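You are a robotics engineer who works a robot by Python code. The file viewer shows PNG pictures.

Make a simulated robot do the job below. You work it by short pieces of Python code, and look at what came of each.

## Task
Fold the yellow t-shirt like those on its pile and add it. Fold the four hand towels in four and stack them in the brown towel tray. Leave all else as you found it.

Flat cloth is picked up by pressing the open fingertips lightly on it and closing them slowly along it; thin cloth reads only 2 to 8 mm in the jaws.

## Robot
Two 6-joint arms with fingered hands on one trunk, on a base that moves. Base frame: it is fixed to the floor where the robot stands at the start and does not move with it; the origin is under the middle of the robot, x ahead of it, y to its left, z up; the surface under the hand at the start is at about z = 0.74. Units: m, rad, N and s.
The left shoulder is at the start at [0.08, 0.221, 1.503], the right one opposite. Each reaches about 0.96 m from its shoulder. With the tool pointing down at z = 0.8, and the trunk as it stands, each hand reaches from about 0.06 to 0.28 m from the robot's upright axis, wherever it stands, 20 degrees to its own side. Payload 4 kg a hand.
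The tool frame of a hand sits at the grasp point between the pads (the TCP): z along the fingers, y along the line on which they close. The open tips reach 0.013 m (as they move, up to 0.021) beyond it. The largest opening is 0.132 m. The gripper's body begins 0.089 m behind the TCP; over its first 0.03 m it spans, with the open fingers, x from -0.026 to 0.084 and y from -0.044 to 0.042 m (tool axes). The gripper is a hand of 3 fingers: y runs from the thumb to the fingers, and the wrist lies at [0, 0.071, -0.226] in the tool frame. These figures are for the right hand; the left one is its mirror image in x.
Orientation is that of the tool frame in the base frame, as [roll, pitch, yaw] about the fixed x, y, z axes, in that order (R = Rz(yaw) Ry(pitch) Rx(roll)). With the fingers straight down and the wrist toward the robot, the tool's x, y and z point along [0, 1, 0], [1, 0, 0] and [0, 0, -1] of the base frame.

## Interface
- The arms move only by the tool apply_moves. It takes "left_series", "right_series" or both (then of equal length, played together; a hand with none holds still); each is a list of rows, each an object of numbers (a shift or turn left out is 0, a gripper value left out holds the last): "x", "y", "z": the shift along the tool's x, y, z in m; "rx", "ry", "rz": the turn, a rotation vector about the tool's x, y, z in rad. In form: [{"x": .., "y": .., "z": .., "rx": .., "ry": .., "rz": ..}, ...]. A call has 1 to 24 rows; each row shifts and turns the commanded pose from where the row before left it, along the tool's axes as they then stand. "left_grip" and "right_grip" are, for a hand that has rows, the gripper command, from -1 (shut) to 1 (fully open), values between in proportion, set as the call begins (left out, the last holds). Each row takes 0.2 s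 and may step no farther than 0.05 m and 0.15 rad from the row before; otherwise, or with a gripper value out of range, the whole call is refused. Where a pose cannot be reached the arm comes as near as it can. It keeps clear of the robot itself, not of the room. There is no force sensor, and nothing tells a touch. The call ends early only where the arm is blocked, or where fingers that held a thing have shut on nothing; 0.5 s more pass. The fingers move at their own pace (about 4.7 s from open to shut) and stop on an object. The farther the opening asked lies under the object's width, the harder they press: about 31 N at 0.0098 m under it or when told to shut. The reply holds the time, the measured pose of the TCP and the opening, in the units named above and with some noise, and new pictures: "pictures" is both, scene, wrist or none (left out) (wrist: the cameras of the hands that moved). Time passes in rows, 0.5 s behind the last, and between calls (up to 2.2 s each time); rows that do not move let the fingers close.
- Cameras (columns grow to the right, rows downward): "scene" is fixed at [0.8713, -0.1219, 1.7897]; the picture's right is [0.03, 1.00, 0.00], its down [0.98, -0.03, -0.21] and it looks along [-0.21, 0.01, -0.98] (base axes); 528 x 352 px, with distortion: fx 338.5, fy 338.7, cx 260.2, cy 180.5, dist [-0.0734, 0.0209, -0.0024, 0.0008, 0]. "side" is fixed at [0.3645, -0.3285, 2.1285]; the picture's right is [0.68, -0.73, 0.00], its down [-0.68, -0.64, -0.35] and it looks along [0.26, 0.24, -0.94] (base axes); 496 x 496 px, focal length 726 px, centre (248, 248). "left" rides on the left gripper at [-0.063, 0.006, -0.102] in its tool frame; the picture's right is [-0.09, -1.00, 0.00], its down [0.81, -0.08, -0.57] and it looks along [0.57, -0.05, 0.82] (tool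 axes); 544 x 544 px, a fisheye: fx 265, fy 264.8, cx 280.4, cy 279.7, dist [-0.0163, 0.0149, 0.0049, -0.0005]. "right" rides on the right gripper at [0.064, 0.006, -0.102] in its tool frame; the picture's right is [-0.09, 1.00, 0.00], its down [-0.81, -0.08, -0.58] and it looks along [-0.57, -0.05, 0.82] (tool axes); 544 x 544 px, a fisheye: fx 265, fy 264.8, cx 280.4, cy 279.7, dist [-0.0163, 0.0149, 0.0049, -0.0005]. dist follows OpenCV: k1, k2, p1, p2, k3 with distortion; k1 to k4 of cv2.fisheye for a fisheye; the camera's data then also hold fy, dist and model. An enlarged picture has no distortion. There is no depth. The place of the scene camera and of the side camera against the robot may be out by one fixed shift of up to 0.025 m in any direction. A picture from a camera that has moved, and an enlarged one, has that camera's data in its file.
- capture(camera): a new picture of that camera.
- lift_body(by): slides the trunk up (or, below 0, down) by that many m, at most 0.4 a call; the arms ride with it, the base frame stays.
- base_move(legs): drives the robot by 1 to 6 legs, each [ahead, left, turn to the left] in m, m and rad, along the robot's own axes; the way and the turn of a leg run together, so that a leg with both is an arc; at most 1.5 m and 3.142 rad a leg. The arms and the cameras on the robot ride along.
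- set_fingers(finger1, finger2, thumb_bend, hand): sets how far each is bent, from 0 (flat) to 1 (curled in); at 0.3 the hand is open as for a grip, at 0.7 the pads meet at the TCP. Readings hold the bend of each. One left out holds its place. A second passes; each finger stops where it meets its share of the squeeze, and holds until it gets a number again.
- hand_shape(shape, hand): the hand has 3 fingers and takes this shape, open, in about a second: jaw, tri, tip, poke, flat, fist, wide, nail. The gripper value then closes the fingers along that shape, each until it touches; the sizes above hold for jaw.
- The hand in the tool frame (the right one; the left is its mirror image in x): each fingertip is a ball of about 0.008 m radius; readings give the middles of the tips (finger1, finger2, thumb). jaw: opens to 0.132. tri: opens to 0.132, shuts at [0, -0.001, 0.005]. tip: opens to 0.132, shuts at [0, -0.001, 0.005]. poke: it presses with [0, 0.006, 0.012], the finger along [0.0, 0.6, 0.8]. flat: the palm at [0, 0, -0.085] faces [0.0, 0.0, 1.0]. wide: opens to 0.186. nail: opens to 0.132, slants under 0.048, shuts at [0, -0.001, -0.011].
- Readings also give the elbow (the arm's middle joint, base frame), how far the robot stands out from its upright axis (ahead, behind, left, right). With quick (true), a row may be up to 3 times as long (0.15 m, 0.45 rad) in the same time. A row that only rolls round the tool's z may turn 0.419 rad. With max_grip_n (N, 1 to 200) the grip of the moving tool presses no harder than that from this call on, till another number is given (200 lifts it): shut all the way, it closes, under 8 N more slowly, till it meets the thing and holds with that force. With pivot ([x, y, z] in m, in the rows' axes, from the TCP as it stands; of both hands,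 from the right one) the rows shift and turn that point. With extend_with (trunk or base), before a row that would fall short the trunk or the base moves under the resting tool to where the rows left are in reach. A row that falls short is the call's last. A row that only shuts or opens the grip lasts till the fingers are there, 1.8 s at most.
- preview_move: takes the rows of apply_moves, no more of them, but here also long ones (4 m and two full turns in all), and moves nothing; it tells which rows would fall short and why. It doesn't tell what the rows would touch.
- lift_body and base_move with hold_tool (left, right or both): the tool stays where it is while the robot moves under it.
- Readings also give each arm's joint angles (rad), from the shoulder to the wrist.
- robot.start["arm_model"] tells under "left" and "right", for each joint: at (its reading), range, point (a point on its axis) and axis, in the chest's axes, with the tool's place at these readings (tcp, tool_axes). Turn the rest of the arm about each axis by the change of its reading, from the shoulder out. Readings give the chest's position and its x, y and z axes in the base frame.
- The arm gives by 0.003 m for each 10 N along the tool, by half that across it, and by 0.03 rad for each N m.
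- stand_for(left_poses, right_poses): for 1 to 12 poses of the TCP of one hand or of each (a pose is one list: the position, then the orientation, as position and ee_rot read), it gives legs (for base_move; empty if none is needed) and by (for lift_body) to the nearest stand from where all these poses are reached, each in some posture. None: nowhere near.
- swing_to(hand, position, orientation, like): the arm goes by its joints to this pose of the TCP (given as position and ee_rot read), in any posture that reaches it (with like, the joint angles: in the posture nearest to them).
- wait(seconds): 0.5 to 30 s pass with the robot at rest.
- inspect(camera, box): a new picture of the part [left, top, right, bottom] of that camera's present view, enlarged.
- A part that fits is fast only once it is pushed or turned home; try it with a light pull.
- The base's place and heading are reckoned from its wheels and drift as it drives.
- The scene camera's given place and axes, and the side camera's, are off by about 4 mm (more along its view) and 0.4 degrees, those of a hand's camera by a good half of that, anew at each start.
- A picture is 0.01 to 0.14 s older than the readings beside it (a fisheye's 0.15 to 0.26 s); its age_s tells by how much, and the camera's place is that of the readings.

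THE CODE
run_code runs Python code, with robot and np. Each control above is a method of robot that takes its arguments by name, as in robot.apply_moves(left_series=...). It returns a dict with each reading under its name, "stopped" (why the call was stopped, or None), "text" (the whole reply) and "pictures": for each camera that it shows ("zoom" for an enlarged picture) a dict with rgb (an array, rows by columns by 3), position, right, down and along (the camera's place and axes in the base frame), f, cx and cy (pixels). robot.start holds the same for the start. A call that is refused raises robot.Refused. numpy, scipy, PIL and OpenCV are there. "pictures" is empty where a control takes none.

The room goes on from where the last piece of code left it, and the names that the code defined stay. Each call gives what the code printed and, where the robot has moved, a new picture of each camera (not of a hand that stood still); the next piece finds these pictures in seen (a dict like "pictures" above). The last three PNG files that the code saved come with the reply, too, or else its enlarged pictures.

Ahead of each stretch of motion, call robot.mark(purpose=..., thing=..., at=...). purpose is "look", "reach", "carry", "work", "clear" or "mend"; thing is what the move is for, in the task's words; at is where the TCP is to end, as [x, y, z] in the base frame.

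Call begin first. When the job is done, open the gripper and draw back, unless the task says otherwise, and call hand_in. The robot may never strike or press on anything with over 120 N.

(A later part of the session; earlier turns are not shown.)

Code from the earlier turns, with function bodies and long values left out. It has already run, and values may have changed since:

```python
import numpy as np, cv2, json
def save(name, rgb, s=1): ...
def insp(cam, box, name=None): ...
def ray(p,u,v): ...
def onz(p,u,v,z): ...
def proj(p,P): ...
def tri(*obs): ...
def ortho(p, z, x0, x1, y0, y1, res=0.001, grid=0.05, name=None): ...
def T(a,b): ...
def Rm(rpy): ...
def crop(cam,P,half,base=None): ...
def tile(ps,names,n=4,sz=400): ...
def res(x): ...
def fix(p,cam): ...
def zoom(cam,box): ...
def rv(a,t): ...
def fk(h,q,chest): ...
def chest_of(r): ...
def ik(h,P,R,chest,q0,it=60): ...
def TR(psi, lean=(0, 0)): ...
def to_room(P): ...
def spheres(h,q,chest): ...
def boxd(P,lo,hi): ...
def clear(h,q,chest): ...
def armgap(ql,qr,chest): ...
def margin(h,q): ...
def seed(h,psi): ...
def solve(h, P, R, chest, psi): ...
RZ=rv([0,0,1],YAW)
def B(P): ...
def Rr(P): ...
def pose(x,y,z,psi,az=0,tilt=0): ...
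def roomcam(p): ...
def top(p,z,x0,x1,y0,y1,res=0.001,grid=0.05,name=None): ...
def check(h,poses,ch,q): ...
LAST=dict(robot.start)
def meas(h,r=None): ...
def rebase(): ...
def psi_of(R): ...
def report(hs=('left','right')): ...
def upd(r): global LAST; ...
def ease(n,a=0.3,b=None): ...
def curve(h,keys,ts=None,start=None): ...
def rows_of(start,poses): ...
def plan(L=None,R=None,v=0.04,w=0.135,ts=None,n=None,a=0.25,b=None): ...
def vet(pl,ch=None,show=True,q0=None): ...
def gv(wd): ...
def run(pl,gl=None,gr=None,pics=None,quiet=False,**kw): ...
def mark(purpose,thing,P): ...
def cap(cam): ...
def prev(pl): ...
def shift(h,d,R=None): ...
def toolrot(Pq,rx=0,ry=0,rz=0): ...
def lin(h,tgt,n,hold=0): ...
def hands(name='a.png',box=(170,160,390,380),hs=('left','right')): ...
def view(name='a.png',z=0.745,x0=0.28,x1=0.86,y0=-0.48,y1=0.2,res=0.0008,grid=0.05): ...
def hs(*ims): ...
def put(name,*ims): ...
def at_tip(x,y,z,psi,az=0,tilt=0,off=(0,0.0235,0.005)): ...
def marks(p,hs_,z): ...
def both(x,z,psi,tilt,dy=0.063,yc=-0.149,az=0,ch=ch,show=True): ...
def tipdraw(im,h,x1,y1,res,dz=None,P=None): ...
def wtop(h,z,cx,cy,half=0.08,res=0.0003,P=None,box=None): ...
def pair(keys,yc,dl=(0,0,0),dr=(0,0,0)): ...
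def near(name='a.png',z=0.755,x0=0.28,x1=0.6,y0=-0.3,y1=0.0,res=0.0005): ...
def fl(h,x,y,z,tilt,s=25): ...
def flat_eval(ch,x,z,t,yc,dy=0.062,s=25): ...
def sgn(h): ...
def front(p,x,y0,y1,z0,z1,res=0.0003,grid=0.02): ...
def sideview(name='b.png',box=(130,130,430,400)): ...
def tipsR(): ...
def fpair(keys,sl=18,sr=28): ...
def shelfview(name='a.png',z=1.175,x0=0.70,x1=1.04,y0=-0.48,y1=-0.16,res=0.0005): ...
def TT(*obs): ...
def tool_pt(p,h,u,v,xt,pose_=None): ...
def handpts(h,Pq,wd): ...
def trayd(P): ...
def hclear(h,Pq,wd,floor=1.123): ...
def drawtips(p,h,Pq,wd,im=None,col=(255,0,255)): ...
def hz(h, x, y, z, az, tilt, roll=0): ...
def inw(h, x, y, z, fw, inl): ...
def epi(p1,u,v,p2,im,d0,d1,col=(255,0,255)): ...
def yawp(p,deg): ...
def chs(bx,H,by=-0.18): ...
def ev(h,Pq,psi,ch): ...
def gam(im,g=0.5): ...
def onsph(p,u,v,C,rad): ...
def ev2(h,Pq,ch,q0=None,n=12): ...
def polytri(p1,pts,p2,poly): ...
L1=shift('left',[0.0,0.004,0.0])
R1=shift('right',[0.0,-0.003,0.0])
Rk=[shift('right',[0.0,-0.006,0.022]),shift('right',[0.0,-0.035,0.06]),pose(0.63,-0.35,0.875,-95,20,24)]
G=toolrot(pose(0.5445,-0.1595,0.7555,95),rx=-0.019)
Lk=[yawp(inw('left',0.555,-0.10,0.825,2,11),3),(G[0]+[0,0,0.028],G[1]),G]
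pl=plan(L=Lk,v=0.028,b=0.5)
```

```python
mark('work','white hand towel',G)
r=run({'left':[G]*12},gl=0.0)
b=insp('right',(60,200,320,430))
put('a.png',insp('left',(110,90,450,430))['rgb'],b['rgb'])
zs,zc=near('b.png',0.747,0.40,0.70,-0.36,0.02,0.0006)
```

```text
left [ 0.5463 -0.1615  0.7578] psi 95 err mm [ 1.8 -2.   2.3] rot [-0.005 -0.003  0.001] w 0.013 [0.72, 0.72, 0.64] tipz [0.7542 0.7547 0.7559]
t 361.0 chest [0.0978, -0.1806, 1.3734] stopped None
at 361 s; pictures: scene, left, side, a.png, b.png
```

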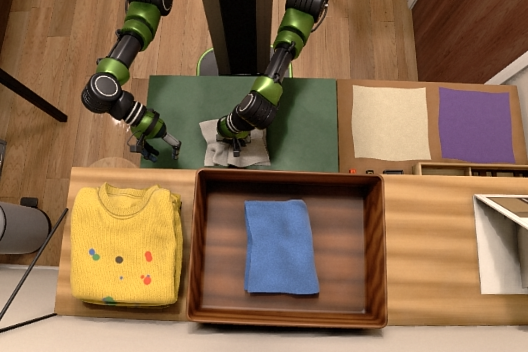

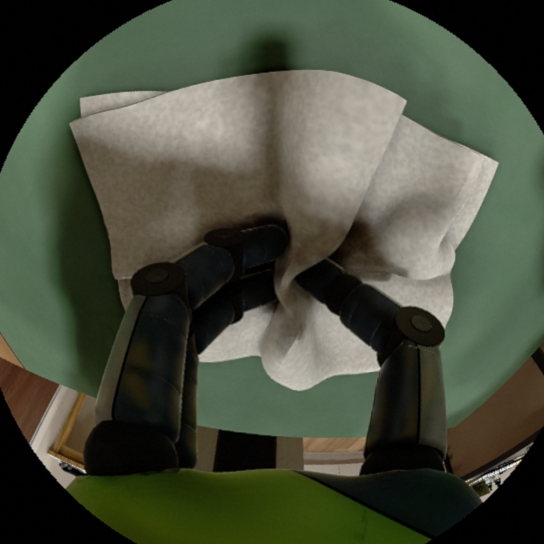

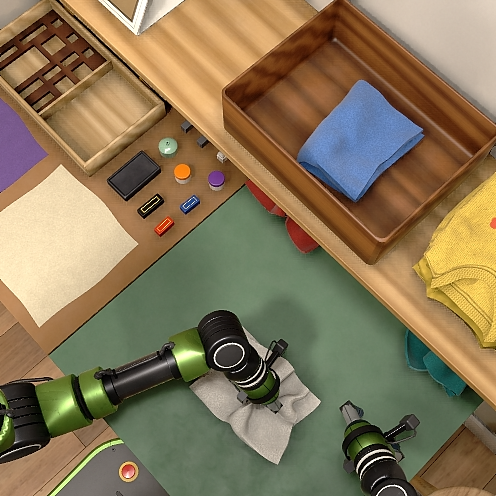

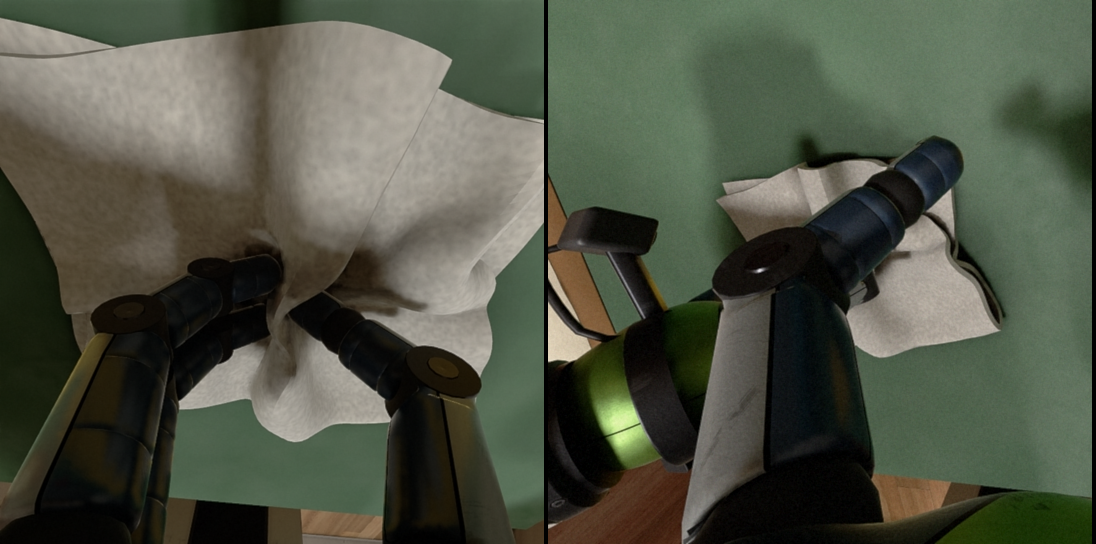

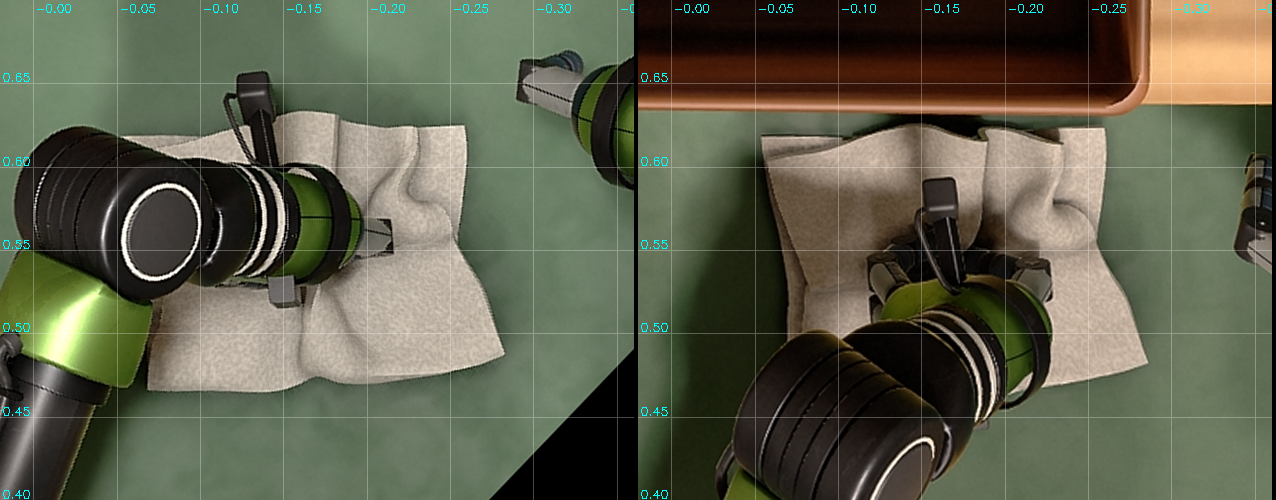

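```python
print(LAST['left_fingertips'])
a=insp('left',(220,190,380,350));z2=zoom('side',[220,340,330,470]);z1=zoom('scene',[195,110,280,172])
put('a.png',gam(a['rgb'],0.55),z2['rgb'],z1['rgb'])
```

```text
[[-0.013, 0.005, 0.0037], [0.0124, 0.0055, 0.0031], [0.001, -0.0147, 0.0017]]
at 361 s; pictures: a.png
```

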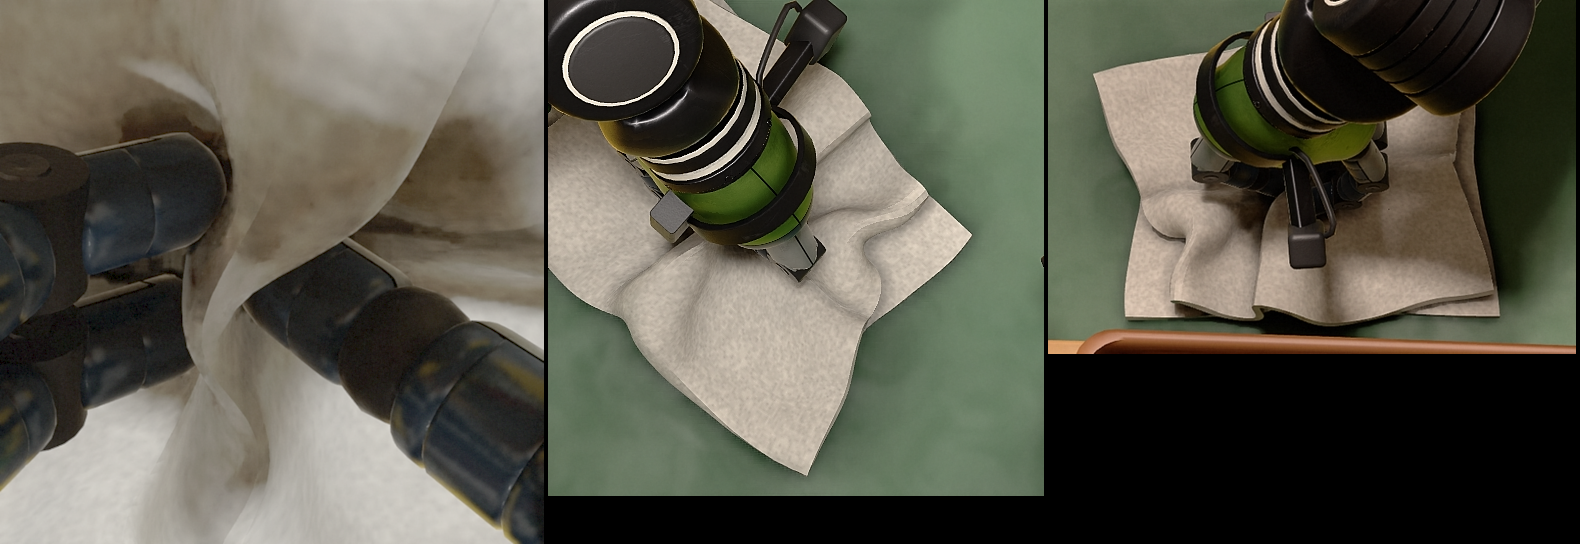

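```python
Lk=[(G[0]+[0,0,0.07],G[1]),yawp(inw('left',0.555,-0.158,0.90,0,8),3),yawp(inw('left',0.585,-0.15,0.97,0,20),1)]
pl=plan(L=Lk,v=0.02,a=0.3,b=0.35)
q=vet(pl)
mark('carry','white hand towel',Lk[-1])
r=run(pl)
z1=zoom('scene',[180,90,300,170]);z2=zoom('side',[190,280,360,450]);b=insp('right',(0,170,230,440))
put('a.png',z1['rgb'],z2['rgb'],b['rgb'])
```

```text
left N 17 maxerr 0.000@14 margin 0.29@16 clear 0.049 table @0 q [-0.19  0.18  1.94  1.05 -1.72  2.12]
armgap 0.122@5
left [ 0.5856 -0.1511  0.9703] psi 91 err mm [ 0.6 -1.1  0.3] rot [0.    0.002 0.004] w 0.0123 [0.72, 0.73, 0.64] tipz [0.9657 0.9672 0.9737]
t 364.9 chest [0.0986, -0.1805, 1.3733] stopped None
at 365 s; pictures: scene, left, side, a.png
```

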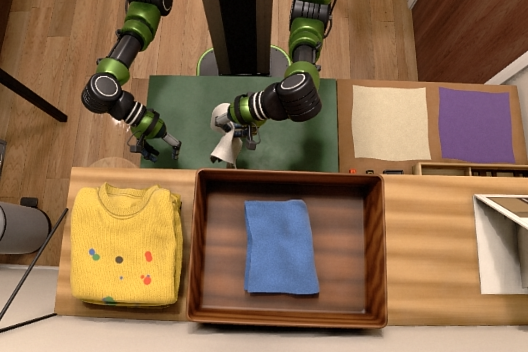

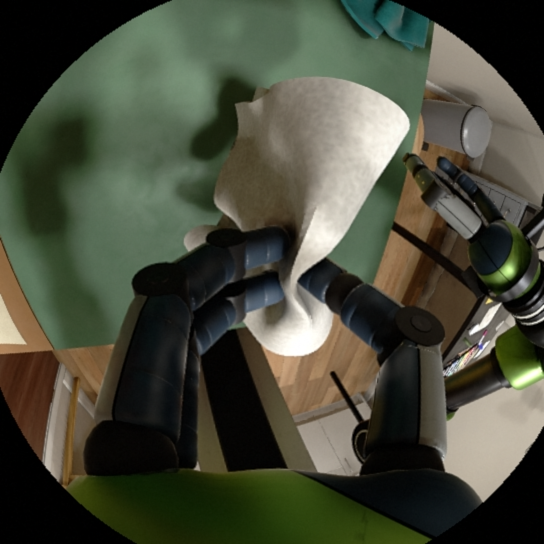

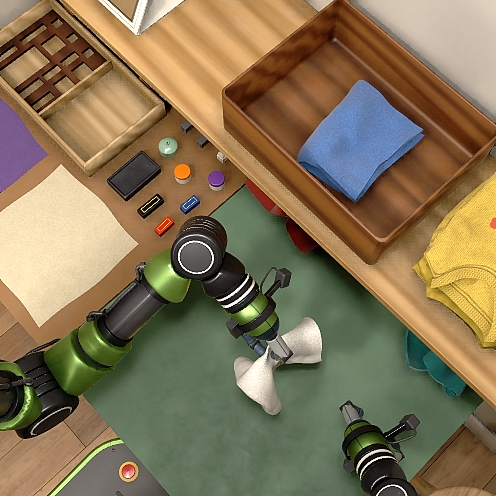

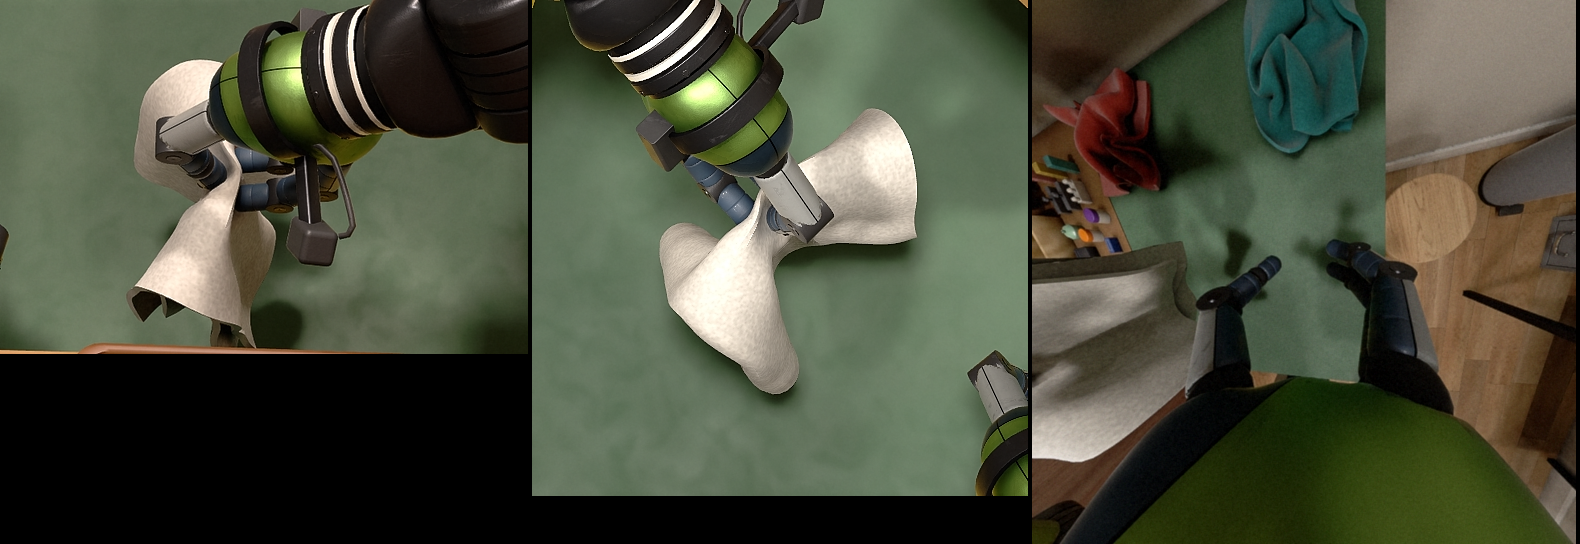

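```python
b=cap('right');c=insp('right',(0,150,140,330))
put('a.png',gam(b['rgb'],0.8),gam(c['rgb'],0.7),front(b,0.585,-0.3,0,0.8,1.0,0.0005,0.05))
z1=zoom('scene',[200,130,260,172]);put('b.png',z1['rgb'],insp('left',(180,60,420,300))['rgb'])
```

```text
at 365 s; pictures: a.png, b.png
```

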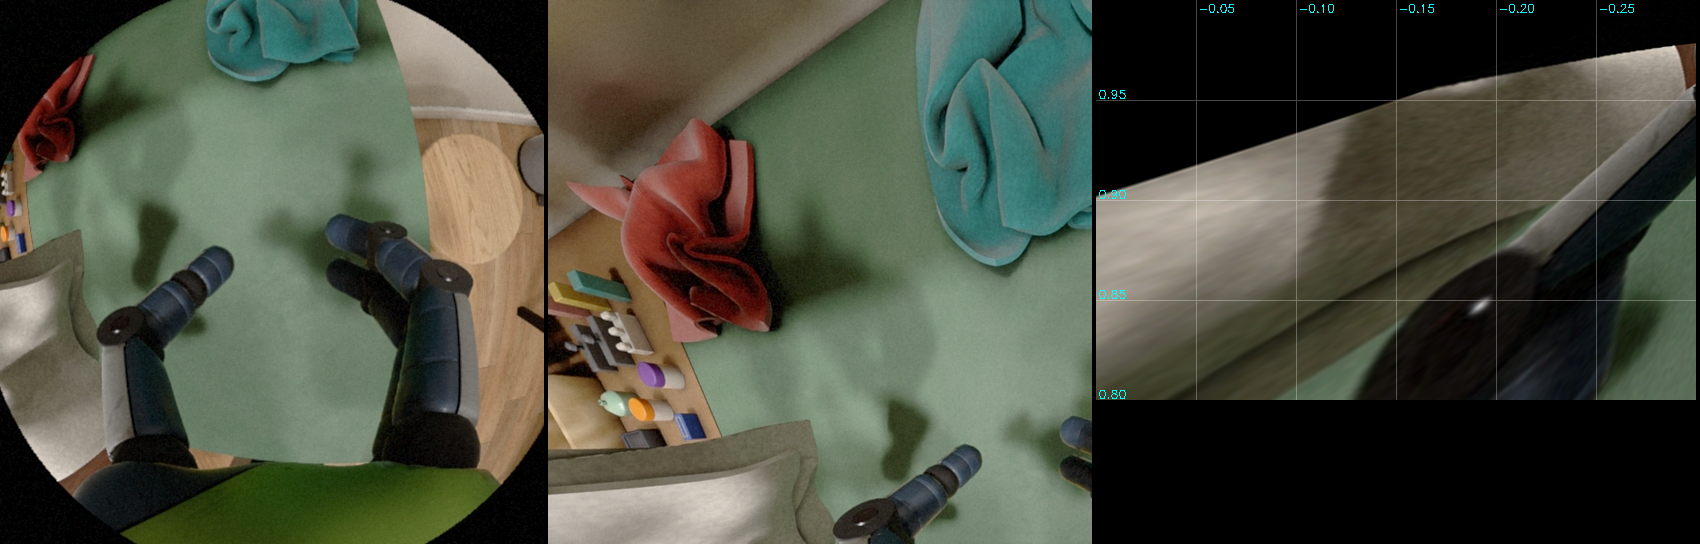

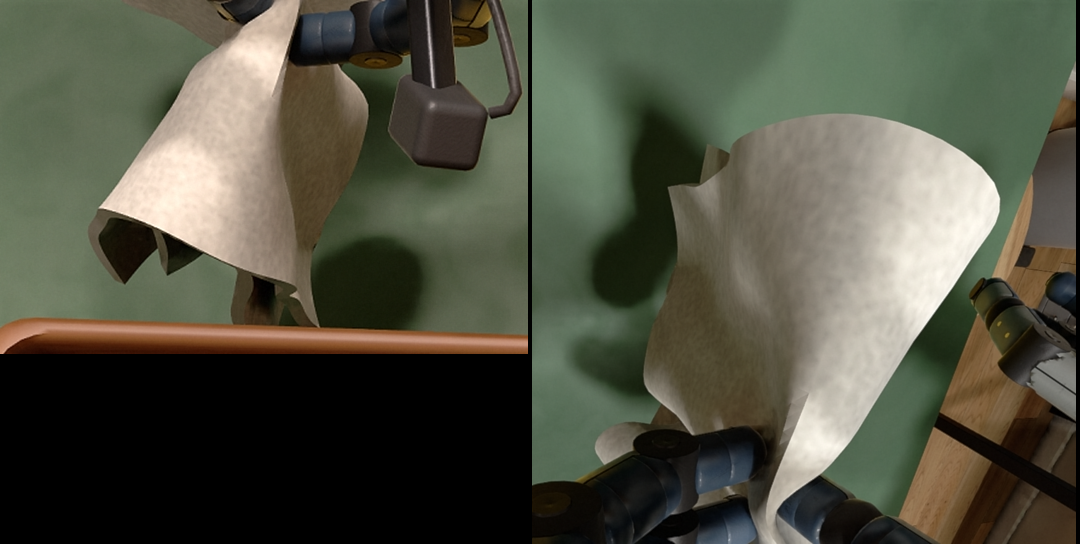

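```python
c=insp('right',(195,0,375,100));zt=zoom('side',[395,320,485,410])
put('a.png',gam(c['rgb'],0.7),gam(zt['rgb'],0.7))
put('b.png',gam(top(c,0.755,0.76,0.96,-0.47,-0.22,0.0004,0.02),0.7),gam(top(zt,0.755,0.76,0.96,-0.47,-0.22,0.0004,0.02),0.7))
```

```text
at 365 s; pictures: a.png, b.png
```

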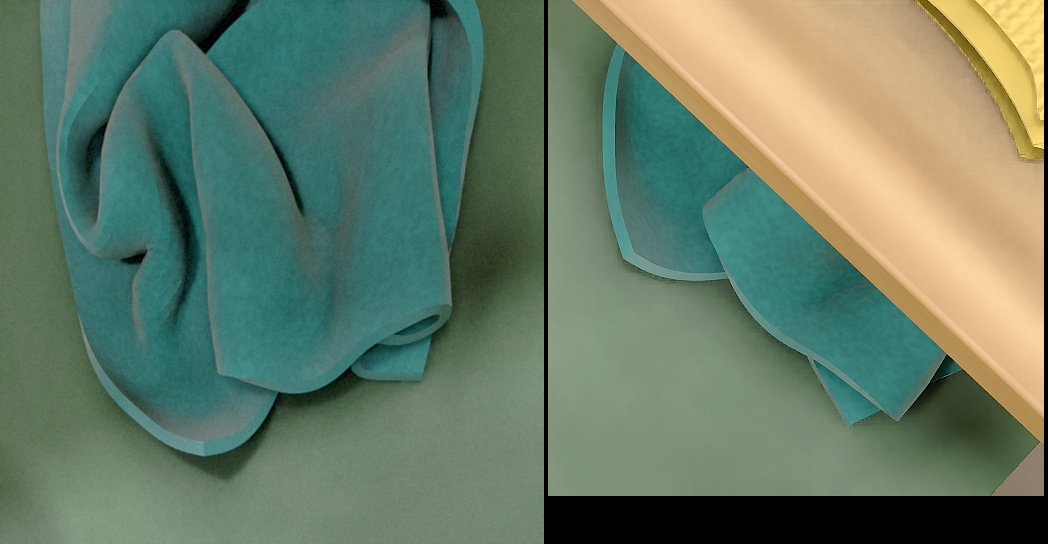

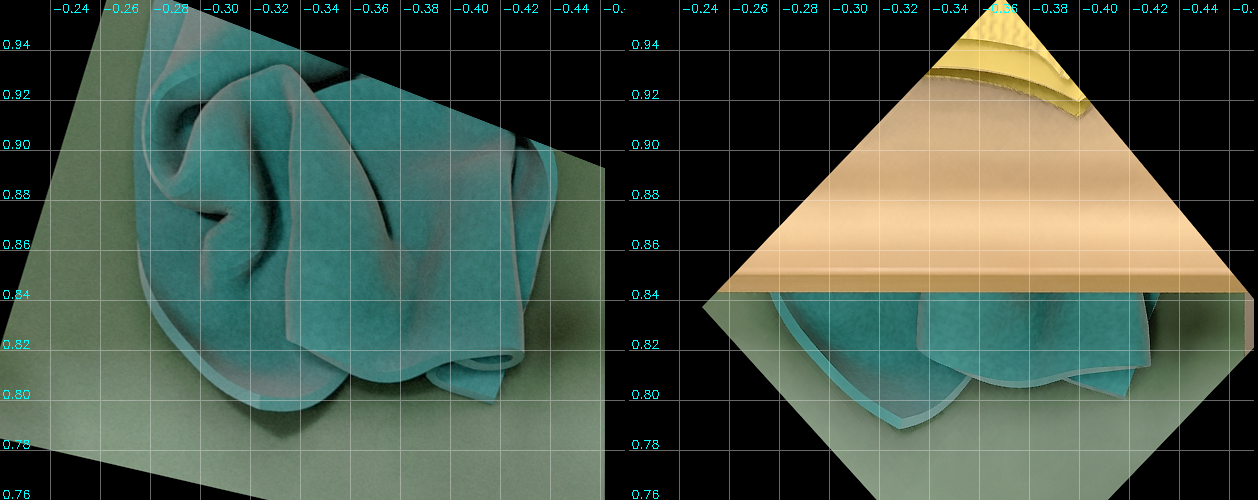

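```python
print('C1',TT((c,205,448),(zt,79,258)))
eL=polytri(c,[(170,441),(130,412),(100,372),(84,330)],zt,[(79,258),(66,215),(61,150),(63,100),(70,48)])
eR=polytri(c,[(235,445),(262,420),(274,397)],zt,[(79,258),(110,273),(145,277),(178,276)])
ch=chest_of(LAST)
for psi in(-20,0,20):
    out=[]
    for tl in(35,45,55):
        Pq=pose(0.80,-0.33,0.775,psi,psi,tl);e,m,cc,q=ev2('right',Pq,ch);out.append('t%d e%.3f m%.2f c%.3f fl%.3f %s'%(tl,e,m,cc[0],hclear('right',Pq,0.03,0.7435)['floor'],np.round(q[3:],2)))
    print(psi,' | '.join(out))
```

```text
C1 (array([ 0.7825, -0.3293,  0.7805]), array([0.0009, 0.0009]))
(170, 441) [ 0.7911 -0.3152  0.7779] 0.0 [ 66. 212.]
(130, 412) [ 0.806  -0.2997  0.7771] 0.0001 [ 61. 150.]
(100, 372) [ 0.7714 -0.3157  0.8408] 0.0 [ 66. 215.]
(84, 330) [ 0.7566 -0.3255  0.87  ] 0.0 [ 77. 251.]
(235, 445) [ 0.7906 -0.3398  0.765 ] 0.0 [111. 273.]
(262, 420) [ 0.804  -0.3511  0.7529] 0.0001 [155. 277.]
(274, 397) [ 0.8097 -0.3569  0.7541] 0.0006 [178. 276.]
-20 t35 e0.000 m0.42 c0.049 fl0.006 [ 1.03  0.04 -1.59  0.5 ] | t45 e0.000 m0.56 c0.039 fl0.004 [ 1.15 -0.04 -1.45  0.55] | t55 e0.000 m0.73 c0.028 fl0.002 [ 1.2  -0.15 -1.28  0.61]
0 t35 e0.000 m0.39 c0.049 fl0.006 [ 1.07  0.01 -1.61  0.11] | t45 e0.000 m0.55 c0.039 fl0.004 [ 1.2  -0.01 -1.46  0.12] | t55 e0.000 m0.75 c0.028 fl0.002 [ 1.27 -0.03 -1.26  0.14]
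20 t35 e0.000 m0.40 c0.049 fl0.006 [ 1.06 -0.02 -1.61 -0.28] | t45 e0.000 m0.55 c0.039 fl0.004 [ 1.19  0.03 -1.45 -0.3 ] | t55 e0.000 m0.74 c0.028 fl0.002 [ 1.25  0.09 -1.26 -0.34]
at 365 s; pictures: none, as the robot has not moved
```

```python
def zy(P,z,y):
    z=np.array(z,float);z/=np.linalg.norm(z);y=np.array(y,float);y-=z*(y@z);y/=np.linalg.norm(y)
    return (B(P),RZ@np.stack([np.cross(y,z),y,z],1))
GT=zy([0.799,-0.321,0.772],[0.78,0.33,-0.53],[0.63,-0.45,0.62])
pre=(GT[0]-GT[1][:,2]*0.05,GT[1])
print(hclear('right',GT,0.03,0.7435))
Lk=[inw('left',0.595,-0.13,1.12,6,35),inw('left',0.61,-0.115,1.29,10,48),inw('left',0.68,-0.11,1.375,8,52),inw('left',0.80,-0.108,1.375,2,54),inw('left',0.868,-0.11,1.335,0,55),inw('left',0.870,-0.112,1.29,0,55)]
Rk=[pre]
pl=plan(L=Lk,R=Rk,v=0.047,a=0.2,b=0.3)
q=vet(pl);prev(pl)
```

```text
{'tray': 0.0972, 'floor': 0.0033}
left N 23 maxerr 0.000@20 margin 0.24@4 clear 0.043 trayF @22 q [ 0.04  1.23  0.67  1.68 -1.63  1.91]
right N 23 maxerr 0.000@19 margin 0.43@5 clear 0.054 table @22 q [ 0.17  0.16  1.39  0.61 -1.42 -0.08]
armgap 0.164@0
every row is in reach
left fingertips at the last pose, as now bent (base frame): [[0.875, -0.156, 1.286], [0.851, -0.154, 1.287], [0.863, -0.165, 1.302]]
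right fingertips at the last pose, as now bent (base frame): [[0.765, -0.377, 0.823], [0.763, -0.397, 0.809], [0.728, -0.358, 0.778]]
at 365 s; pictures: scene, side
```

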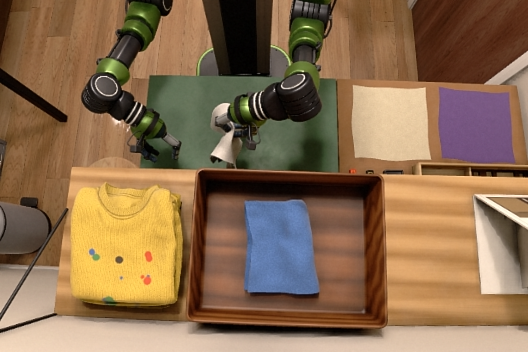

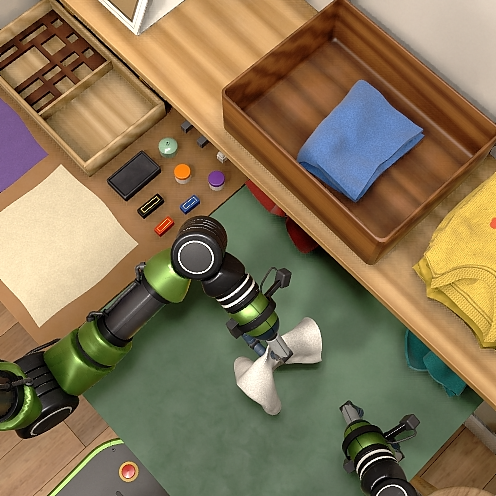

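```python
Lk[-2]=inw('left',0.868,-0.102,1.335,0,55);Lk[-1]=inw('left',0.870,-0.102,1.29,0,55);Lk[-3]=inw('left',0.80,-0.104,1.375,2,54)
pl=plan(L=Lk,R=Rk,v=0.047,a=0.2,b=0.3)
mark('carry','white hand towel',Lk[-1])
r=run(pl,gr=0.034)
z1=zoom('scene',[185,160,395,335]);z2=zoom('side',[270,30,496,256])
put('a.png',z1['rgb'],z2['rgb'],gam(insp('left',(70,40,390,400))['rgb'],0.8))
```

```text
left [ 0.8699 -0.1016  1.291 ] psi 90 err mm [-0.1  0.4  1. ] rot [-0.002 -0.     0.004] w 0.0121 [0.73, 0.73, 0.64] tipz [1.2874 1.2896 1.3032]
right [ 0.7604 -0.3377  0.7996] psi -36 err mm [ 0.5 -0.2  1.1] rot [-0.    -0.001 -0.   ] w 0.0336 [0.6, 0.6, 0.6] tipz [0.8199 0.8061 0.7808]
t 371.1 chest [0.1007, -0.1802, 1.3733] stopped None
at 371 s; pictures: scene, right, left, side, a.png
```

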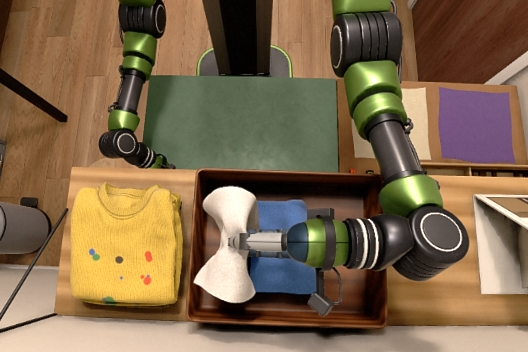

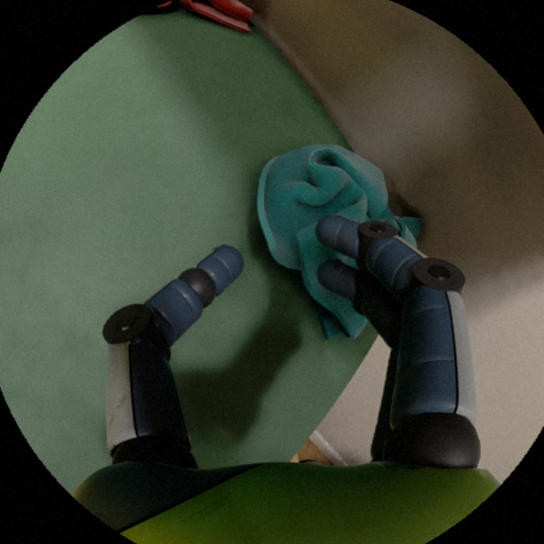

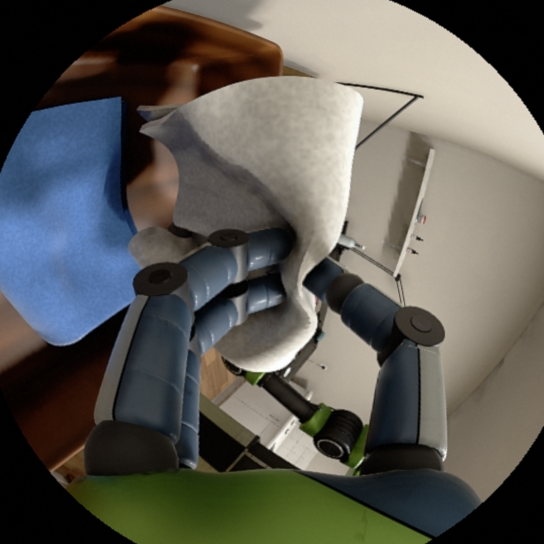

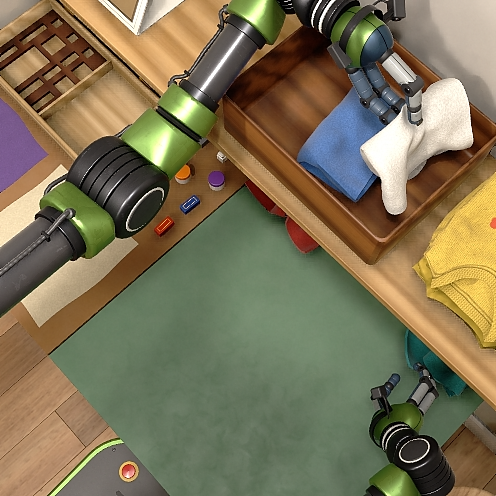

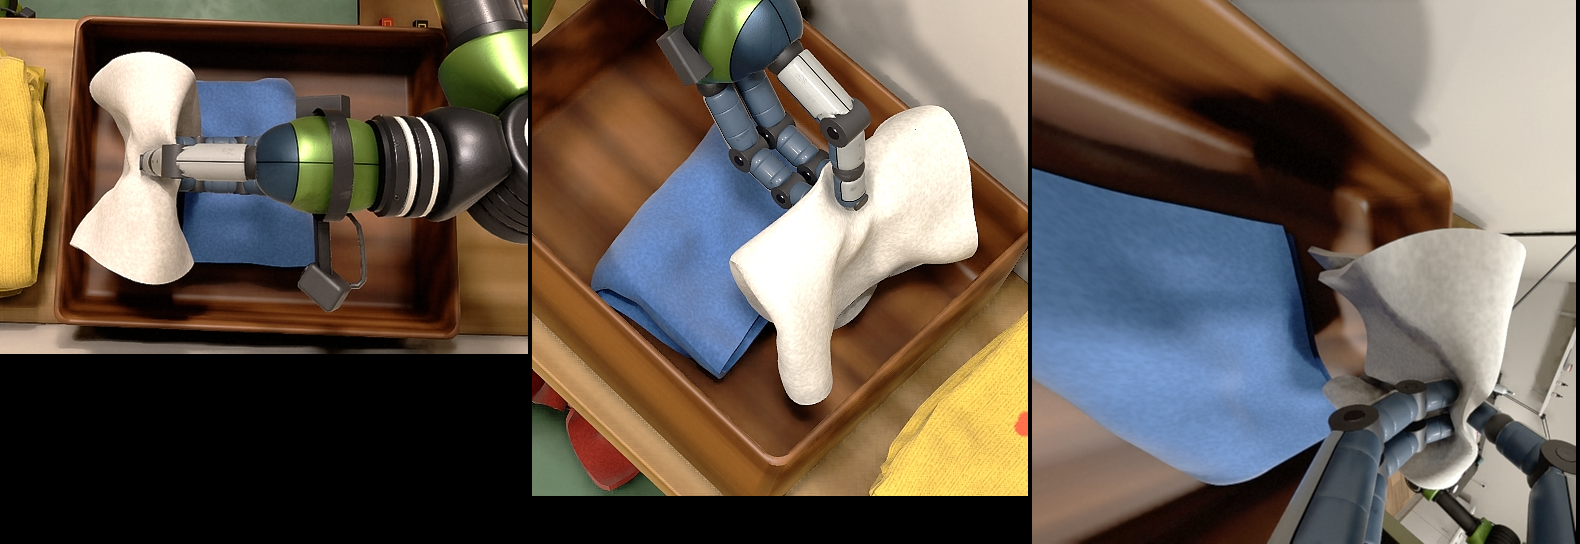

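```python
Lk=[inw('left',0.871,-0.108,1.262,0,57),inw('left',0.871,-0.098,1.245,0,56),inw('left',0.871,-0.062,1.232,0,55),inw('left',0.871,-0.028,1.212,0,50)]
pl=plan(L=Lk,v=0.013,a=0.2,b=0.2)
q=vet(pl)
print([hclear('left',p,0.01)['tray'] for p in pl['left']])
```

```text
left N 13 maxerr 0.000@5 margin 0.24@12 clear 0.008 trayF @6 q [ 0.15  1.25  0.47  1.6  -1.77  1.72]
armgap 0.312@2
[0.0794, 0.0704, 0.0563, 0.0435, 0.035, 0.0308, 0.0297, 0.0306, 0.0334, 0.0376, 0.0412, 0.0407, 0.0403]
at 371 s; pictures: none, as the robot has not moved
```

```python
mark('carry','white hand towel',Lk[-1])
r=run(pl)
shelfview('b.png',1.15,0.72,1.02,-0.22,0.16)
put('a.png',gam(insp('left',(100,40,400,400))['rgb'],0.6),zoom('side',[290,60,450,230])['rgb'])
```

```text
left [ 0.8702 -0.0278  1.2134] psi 90 err mm [-0.8  0.2  1.4] rot [ 0.    -0.001  0.   ] w 0.012 [0.73, 0.73, 0.64] tipz [1.2099 1.2121 1.2246]
t 375.0 chest [0.1006, -0.18, 1.3733] stopped None
at 375 s; pictures: scene, left, side, b.png, a.png
```

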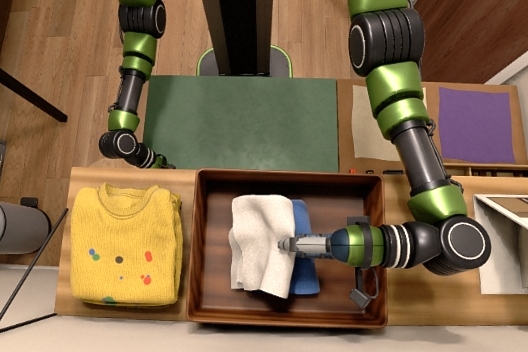

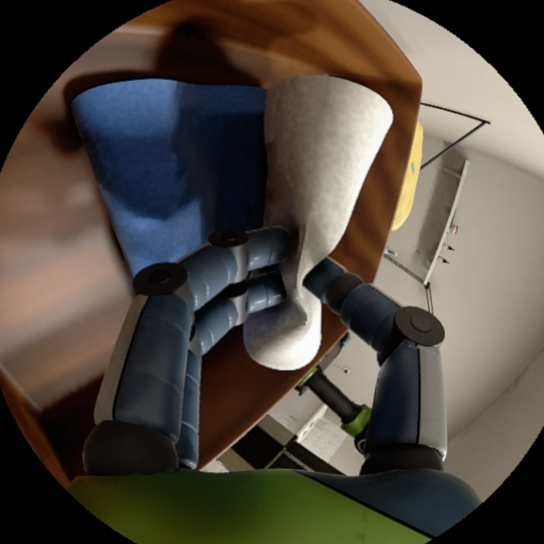

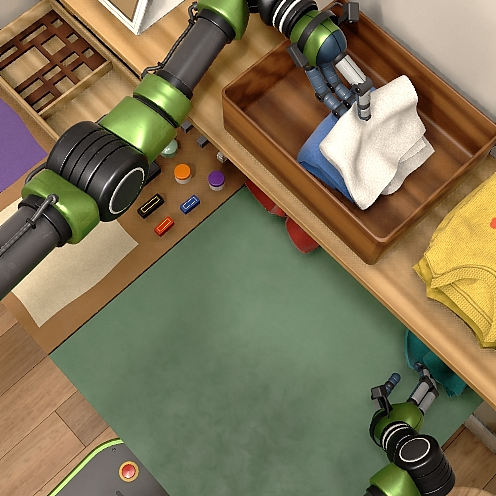

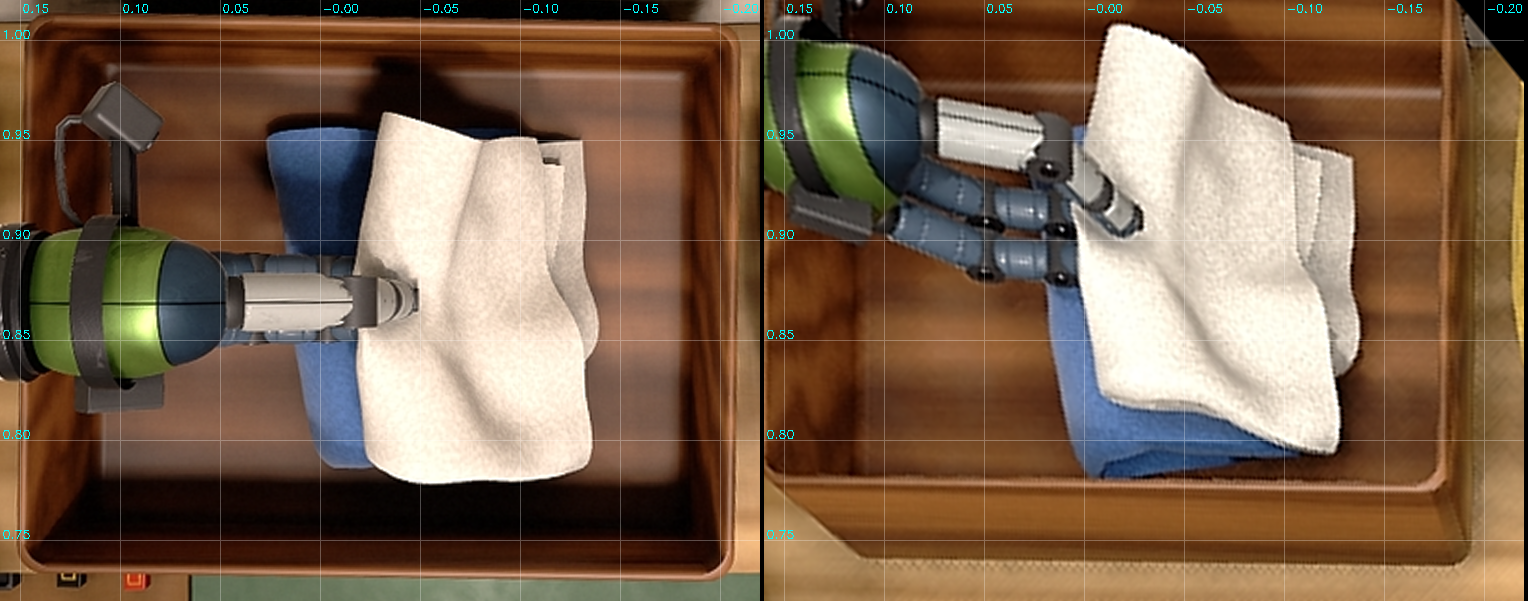

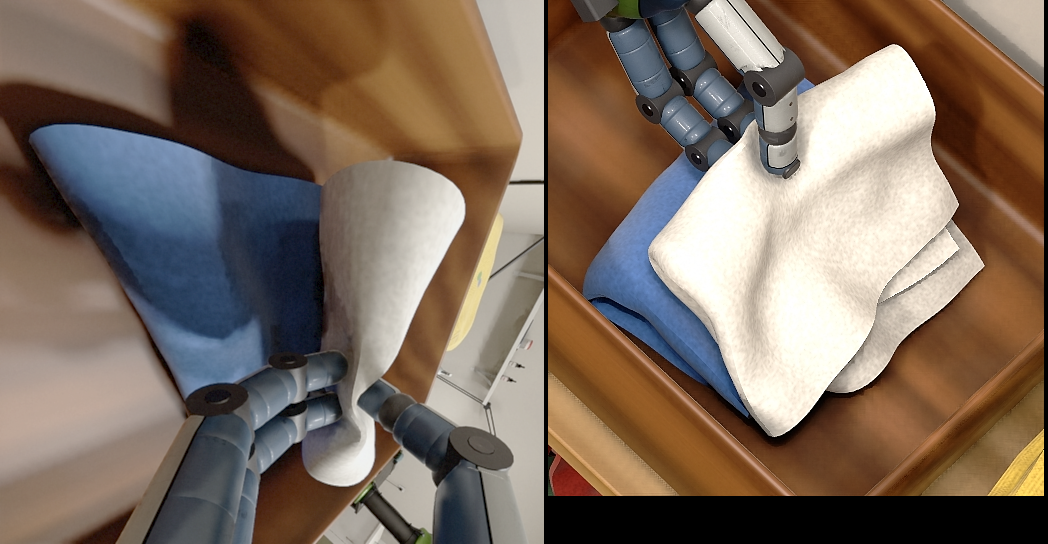

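```python
put('a.png',gam(insp('left',(190,260,340,400))['rgb'],0.5),gam(zoom('side',[310,135,410,225])['rgb'],1.3),gam(zoom('scene',[222,185,302,260])['rgb'],1.3))
```

```text
at 375 s; pictures: a.png
```

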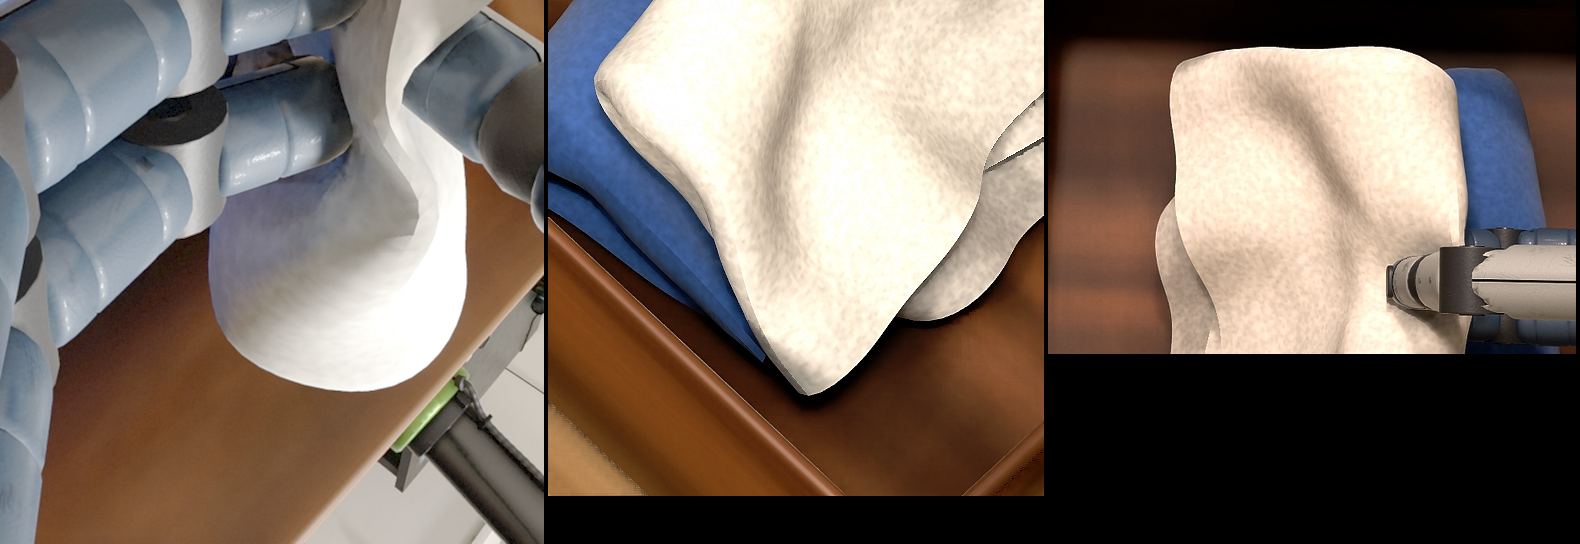

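```python
Lk=[inw('left',0.868,-0.06,1.255,2,56),inw('left',0.862,-0.105,1.288,6,62),inw('left',0.858,-0.122,1.292,8,66)]
pl=plan(L=Lk,v=0.016,a=0.25,b=0.3)
q=vet(pl)
print([hclear('left',p,0.01)['tray'] for p in pl['left']])
```

```text
left N 13 maxerr 0.000@1 margin 0.24@0 clear 0.003 trayF @12 q [ 0.04  1.09  0.84  1.87 -1.59  1.81]
armgap 0.312@12
[0.0415, 0.0452, 0.0472, 0.0487, 0.0497, 0.0505, 0.052, 0.0532, 0.0528, 0.0483, 0.0441, 0.0413, 0.0403]
at 375 s; pictures: none, as the robot has not moved
```

```python
Lk=[inw('left',0.868,-0.06,1.256,2,55),inw('left',0.863,-0.105,1.289,5,58),inw('left',0.860,-0.120,1.293,7,60)]
pl=plan(L=Lk,v=0.016,a=0.25,b=0.3)
q=vet(pl)
mark('mend','white hand towel',Lk[-1])
r=run(pl)
pL=insp('left',(70,40,390,400));z2=zoom('side',[330,60,496,240]);z1=zoom('scene',[180,175,330,315])
put('a.png',gam(pL['rgb'],0.7),gam(z2['rgb'],1.3),gam(z1['rgb'],1.3))
```

```text
left N 12 maxerr 0.000@1 margin 0.24@0 clear 0.021 trayF @11 q [ 0.04  1.12  0.86  1.77 -1.6   1.87]
armgap 0.312@11
left [ 0.8594 -0.1194  1.2946] psi 78 err mm [-0.6  0.6  1.6] rot [-0.002 -0.001  0.005] w 0.0121 [0.73, 0.74, 0.64] tipz [1.2927 1.2917 1.3076]
t 378.6 chest [0.1006, -0.1803, 1.3733] stopped None
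at 379 s; pictures: scene, left, side, a.png
```

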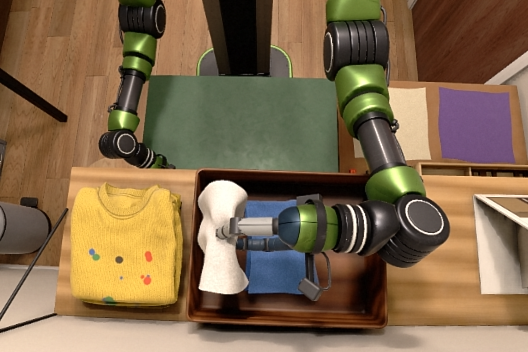

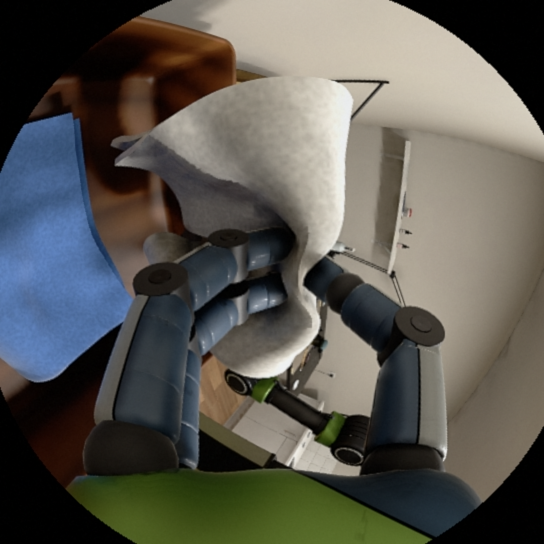

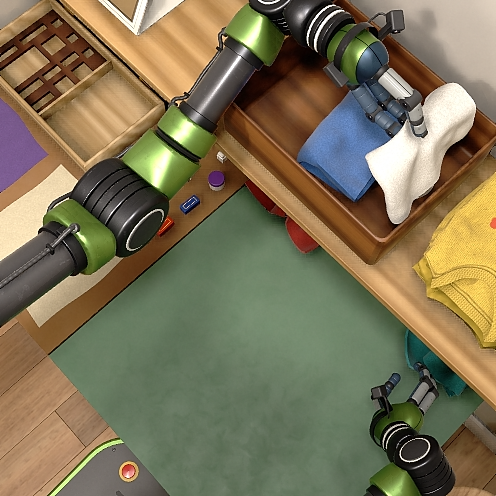

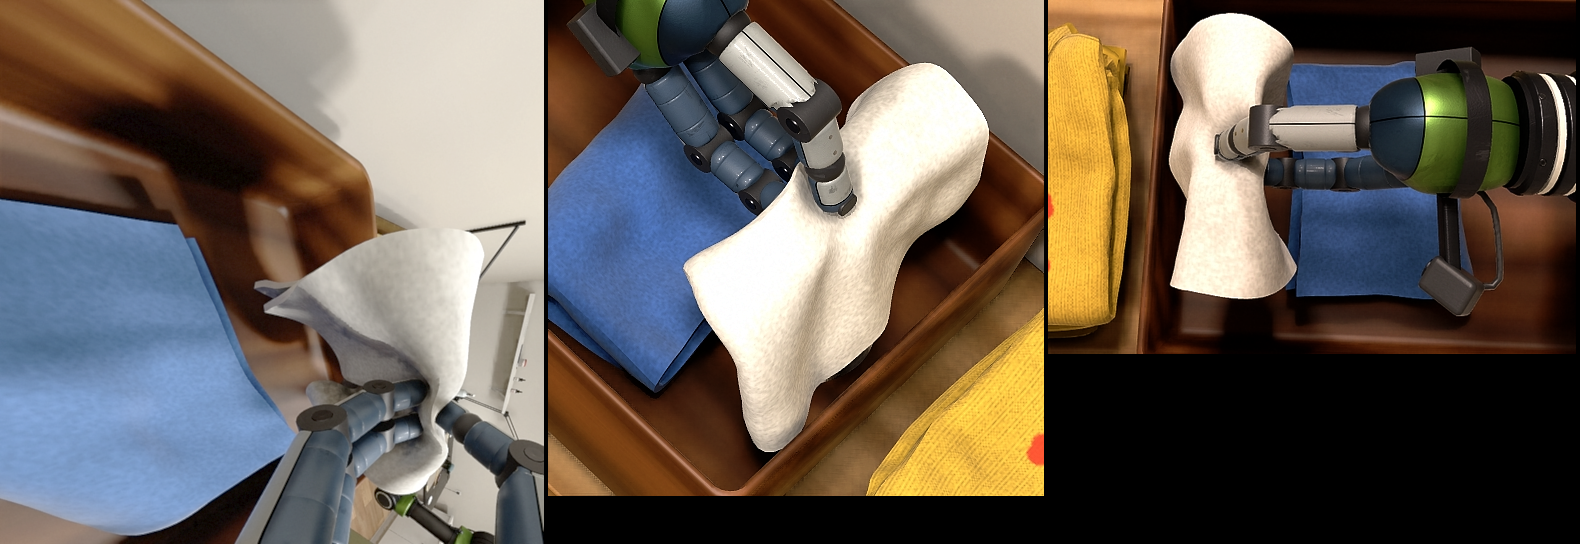

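```python
pLw=cap('left');Pg=Rr(meas('left')[0])
for nm,uv in(('far',(113,144)),('far2',(116,164)),('near',(146,246)),('near b',(165,236))):
    print(nm,[onsph(pLw,*uv,Pg,r)[1] for r in(0.12,0.135,0.15)])
print('mid',[onsph(pLw,183,222,Pg,r)[1] for r in(0.10,0.115,0.13)])
put('a.png',gam(insp('left',(100,120,240,290))['rgb'],0.55))
```

```text
far [array([ 0.9237, -0.1021,  1.1947]), array([ 0.9245, -0.1109,  1.1766]), array([ 0.9252, -0.119 ,  1.1598])]
far2 [array([ 0.911 , -0.106 ,  1.1871]), array([ 0.9104, -0.1144,  1.1697]), array([ 0.9098, -0.1224,  1.1533])]
near [array([ 0.8451, -0.123 ,  1.1755]), array([ 0.8393, -0.1307,  1.1616]), array([ 0.8337, -0.1382,  1.148 ])]
near b [array([ 0.8464, -0.1413,  1.1773]), array([ 0.841 , -0.1499,  1.1644]), array([ 0.8358, -0.1583,  1.1517])]
mid [array([ 0.8591, -0.1456,  1.1981]), array([ 0.8542, -0.1555,  1.1855]), array([ 0.8495, -0.1651,  1.1733])]
at 379 s; pictures: a.png
```

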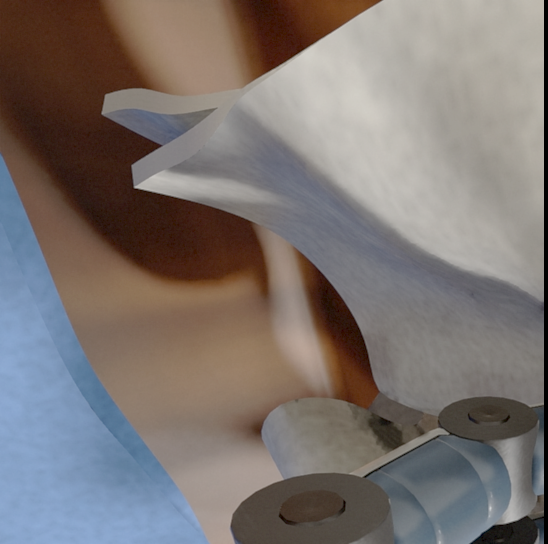

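```python
Lk=[inw('left',0.842,-0.097,1.293,7,58),inw('left',0.840,-0.09,1.276,7,56),inw('left',0.866,-0.082,1.267,7,54),inw('left',0.891,-0.066,1.254,6,52),inw('left',0.887,-0.04,1.233,3,50),inw('left',0.878,-0.016,1.213,1,47)]
pl=plan(L=Lk,v=0.012,a=0.12,b=0.15)
q=vet(pl)
print([hclear('left',p,0.01)['tray'] for p in pl['left']])
```

```text
left N 21 maxerr 0.001@16 margin 0.11@20 clear 0.017 trayF @6 q [ 0.15  1.42  0.15  1.52 -1.78  1.54]
armgap 0.312@0
[0.0661, 0.0673, 0.0697, 0.0723, 0.0716, 0.0646, 0.0633, 0.0634, 0.0635, 0.0628, 0.062, 0.0611, 0.0598, 0.0581, 0.0566, 0.0556, 0.056, 0.0541, 0.0482, 0.0445, 0.0433]
at 379 s; pictures: none, as the robot has not moved
```

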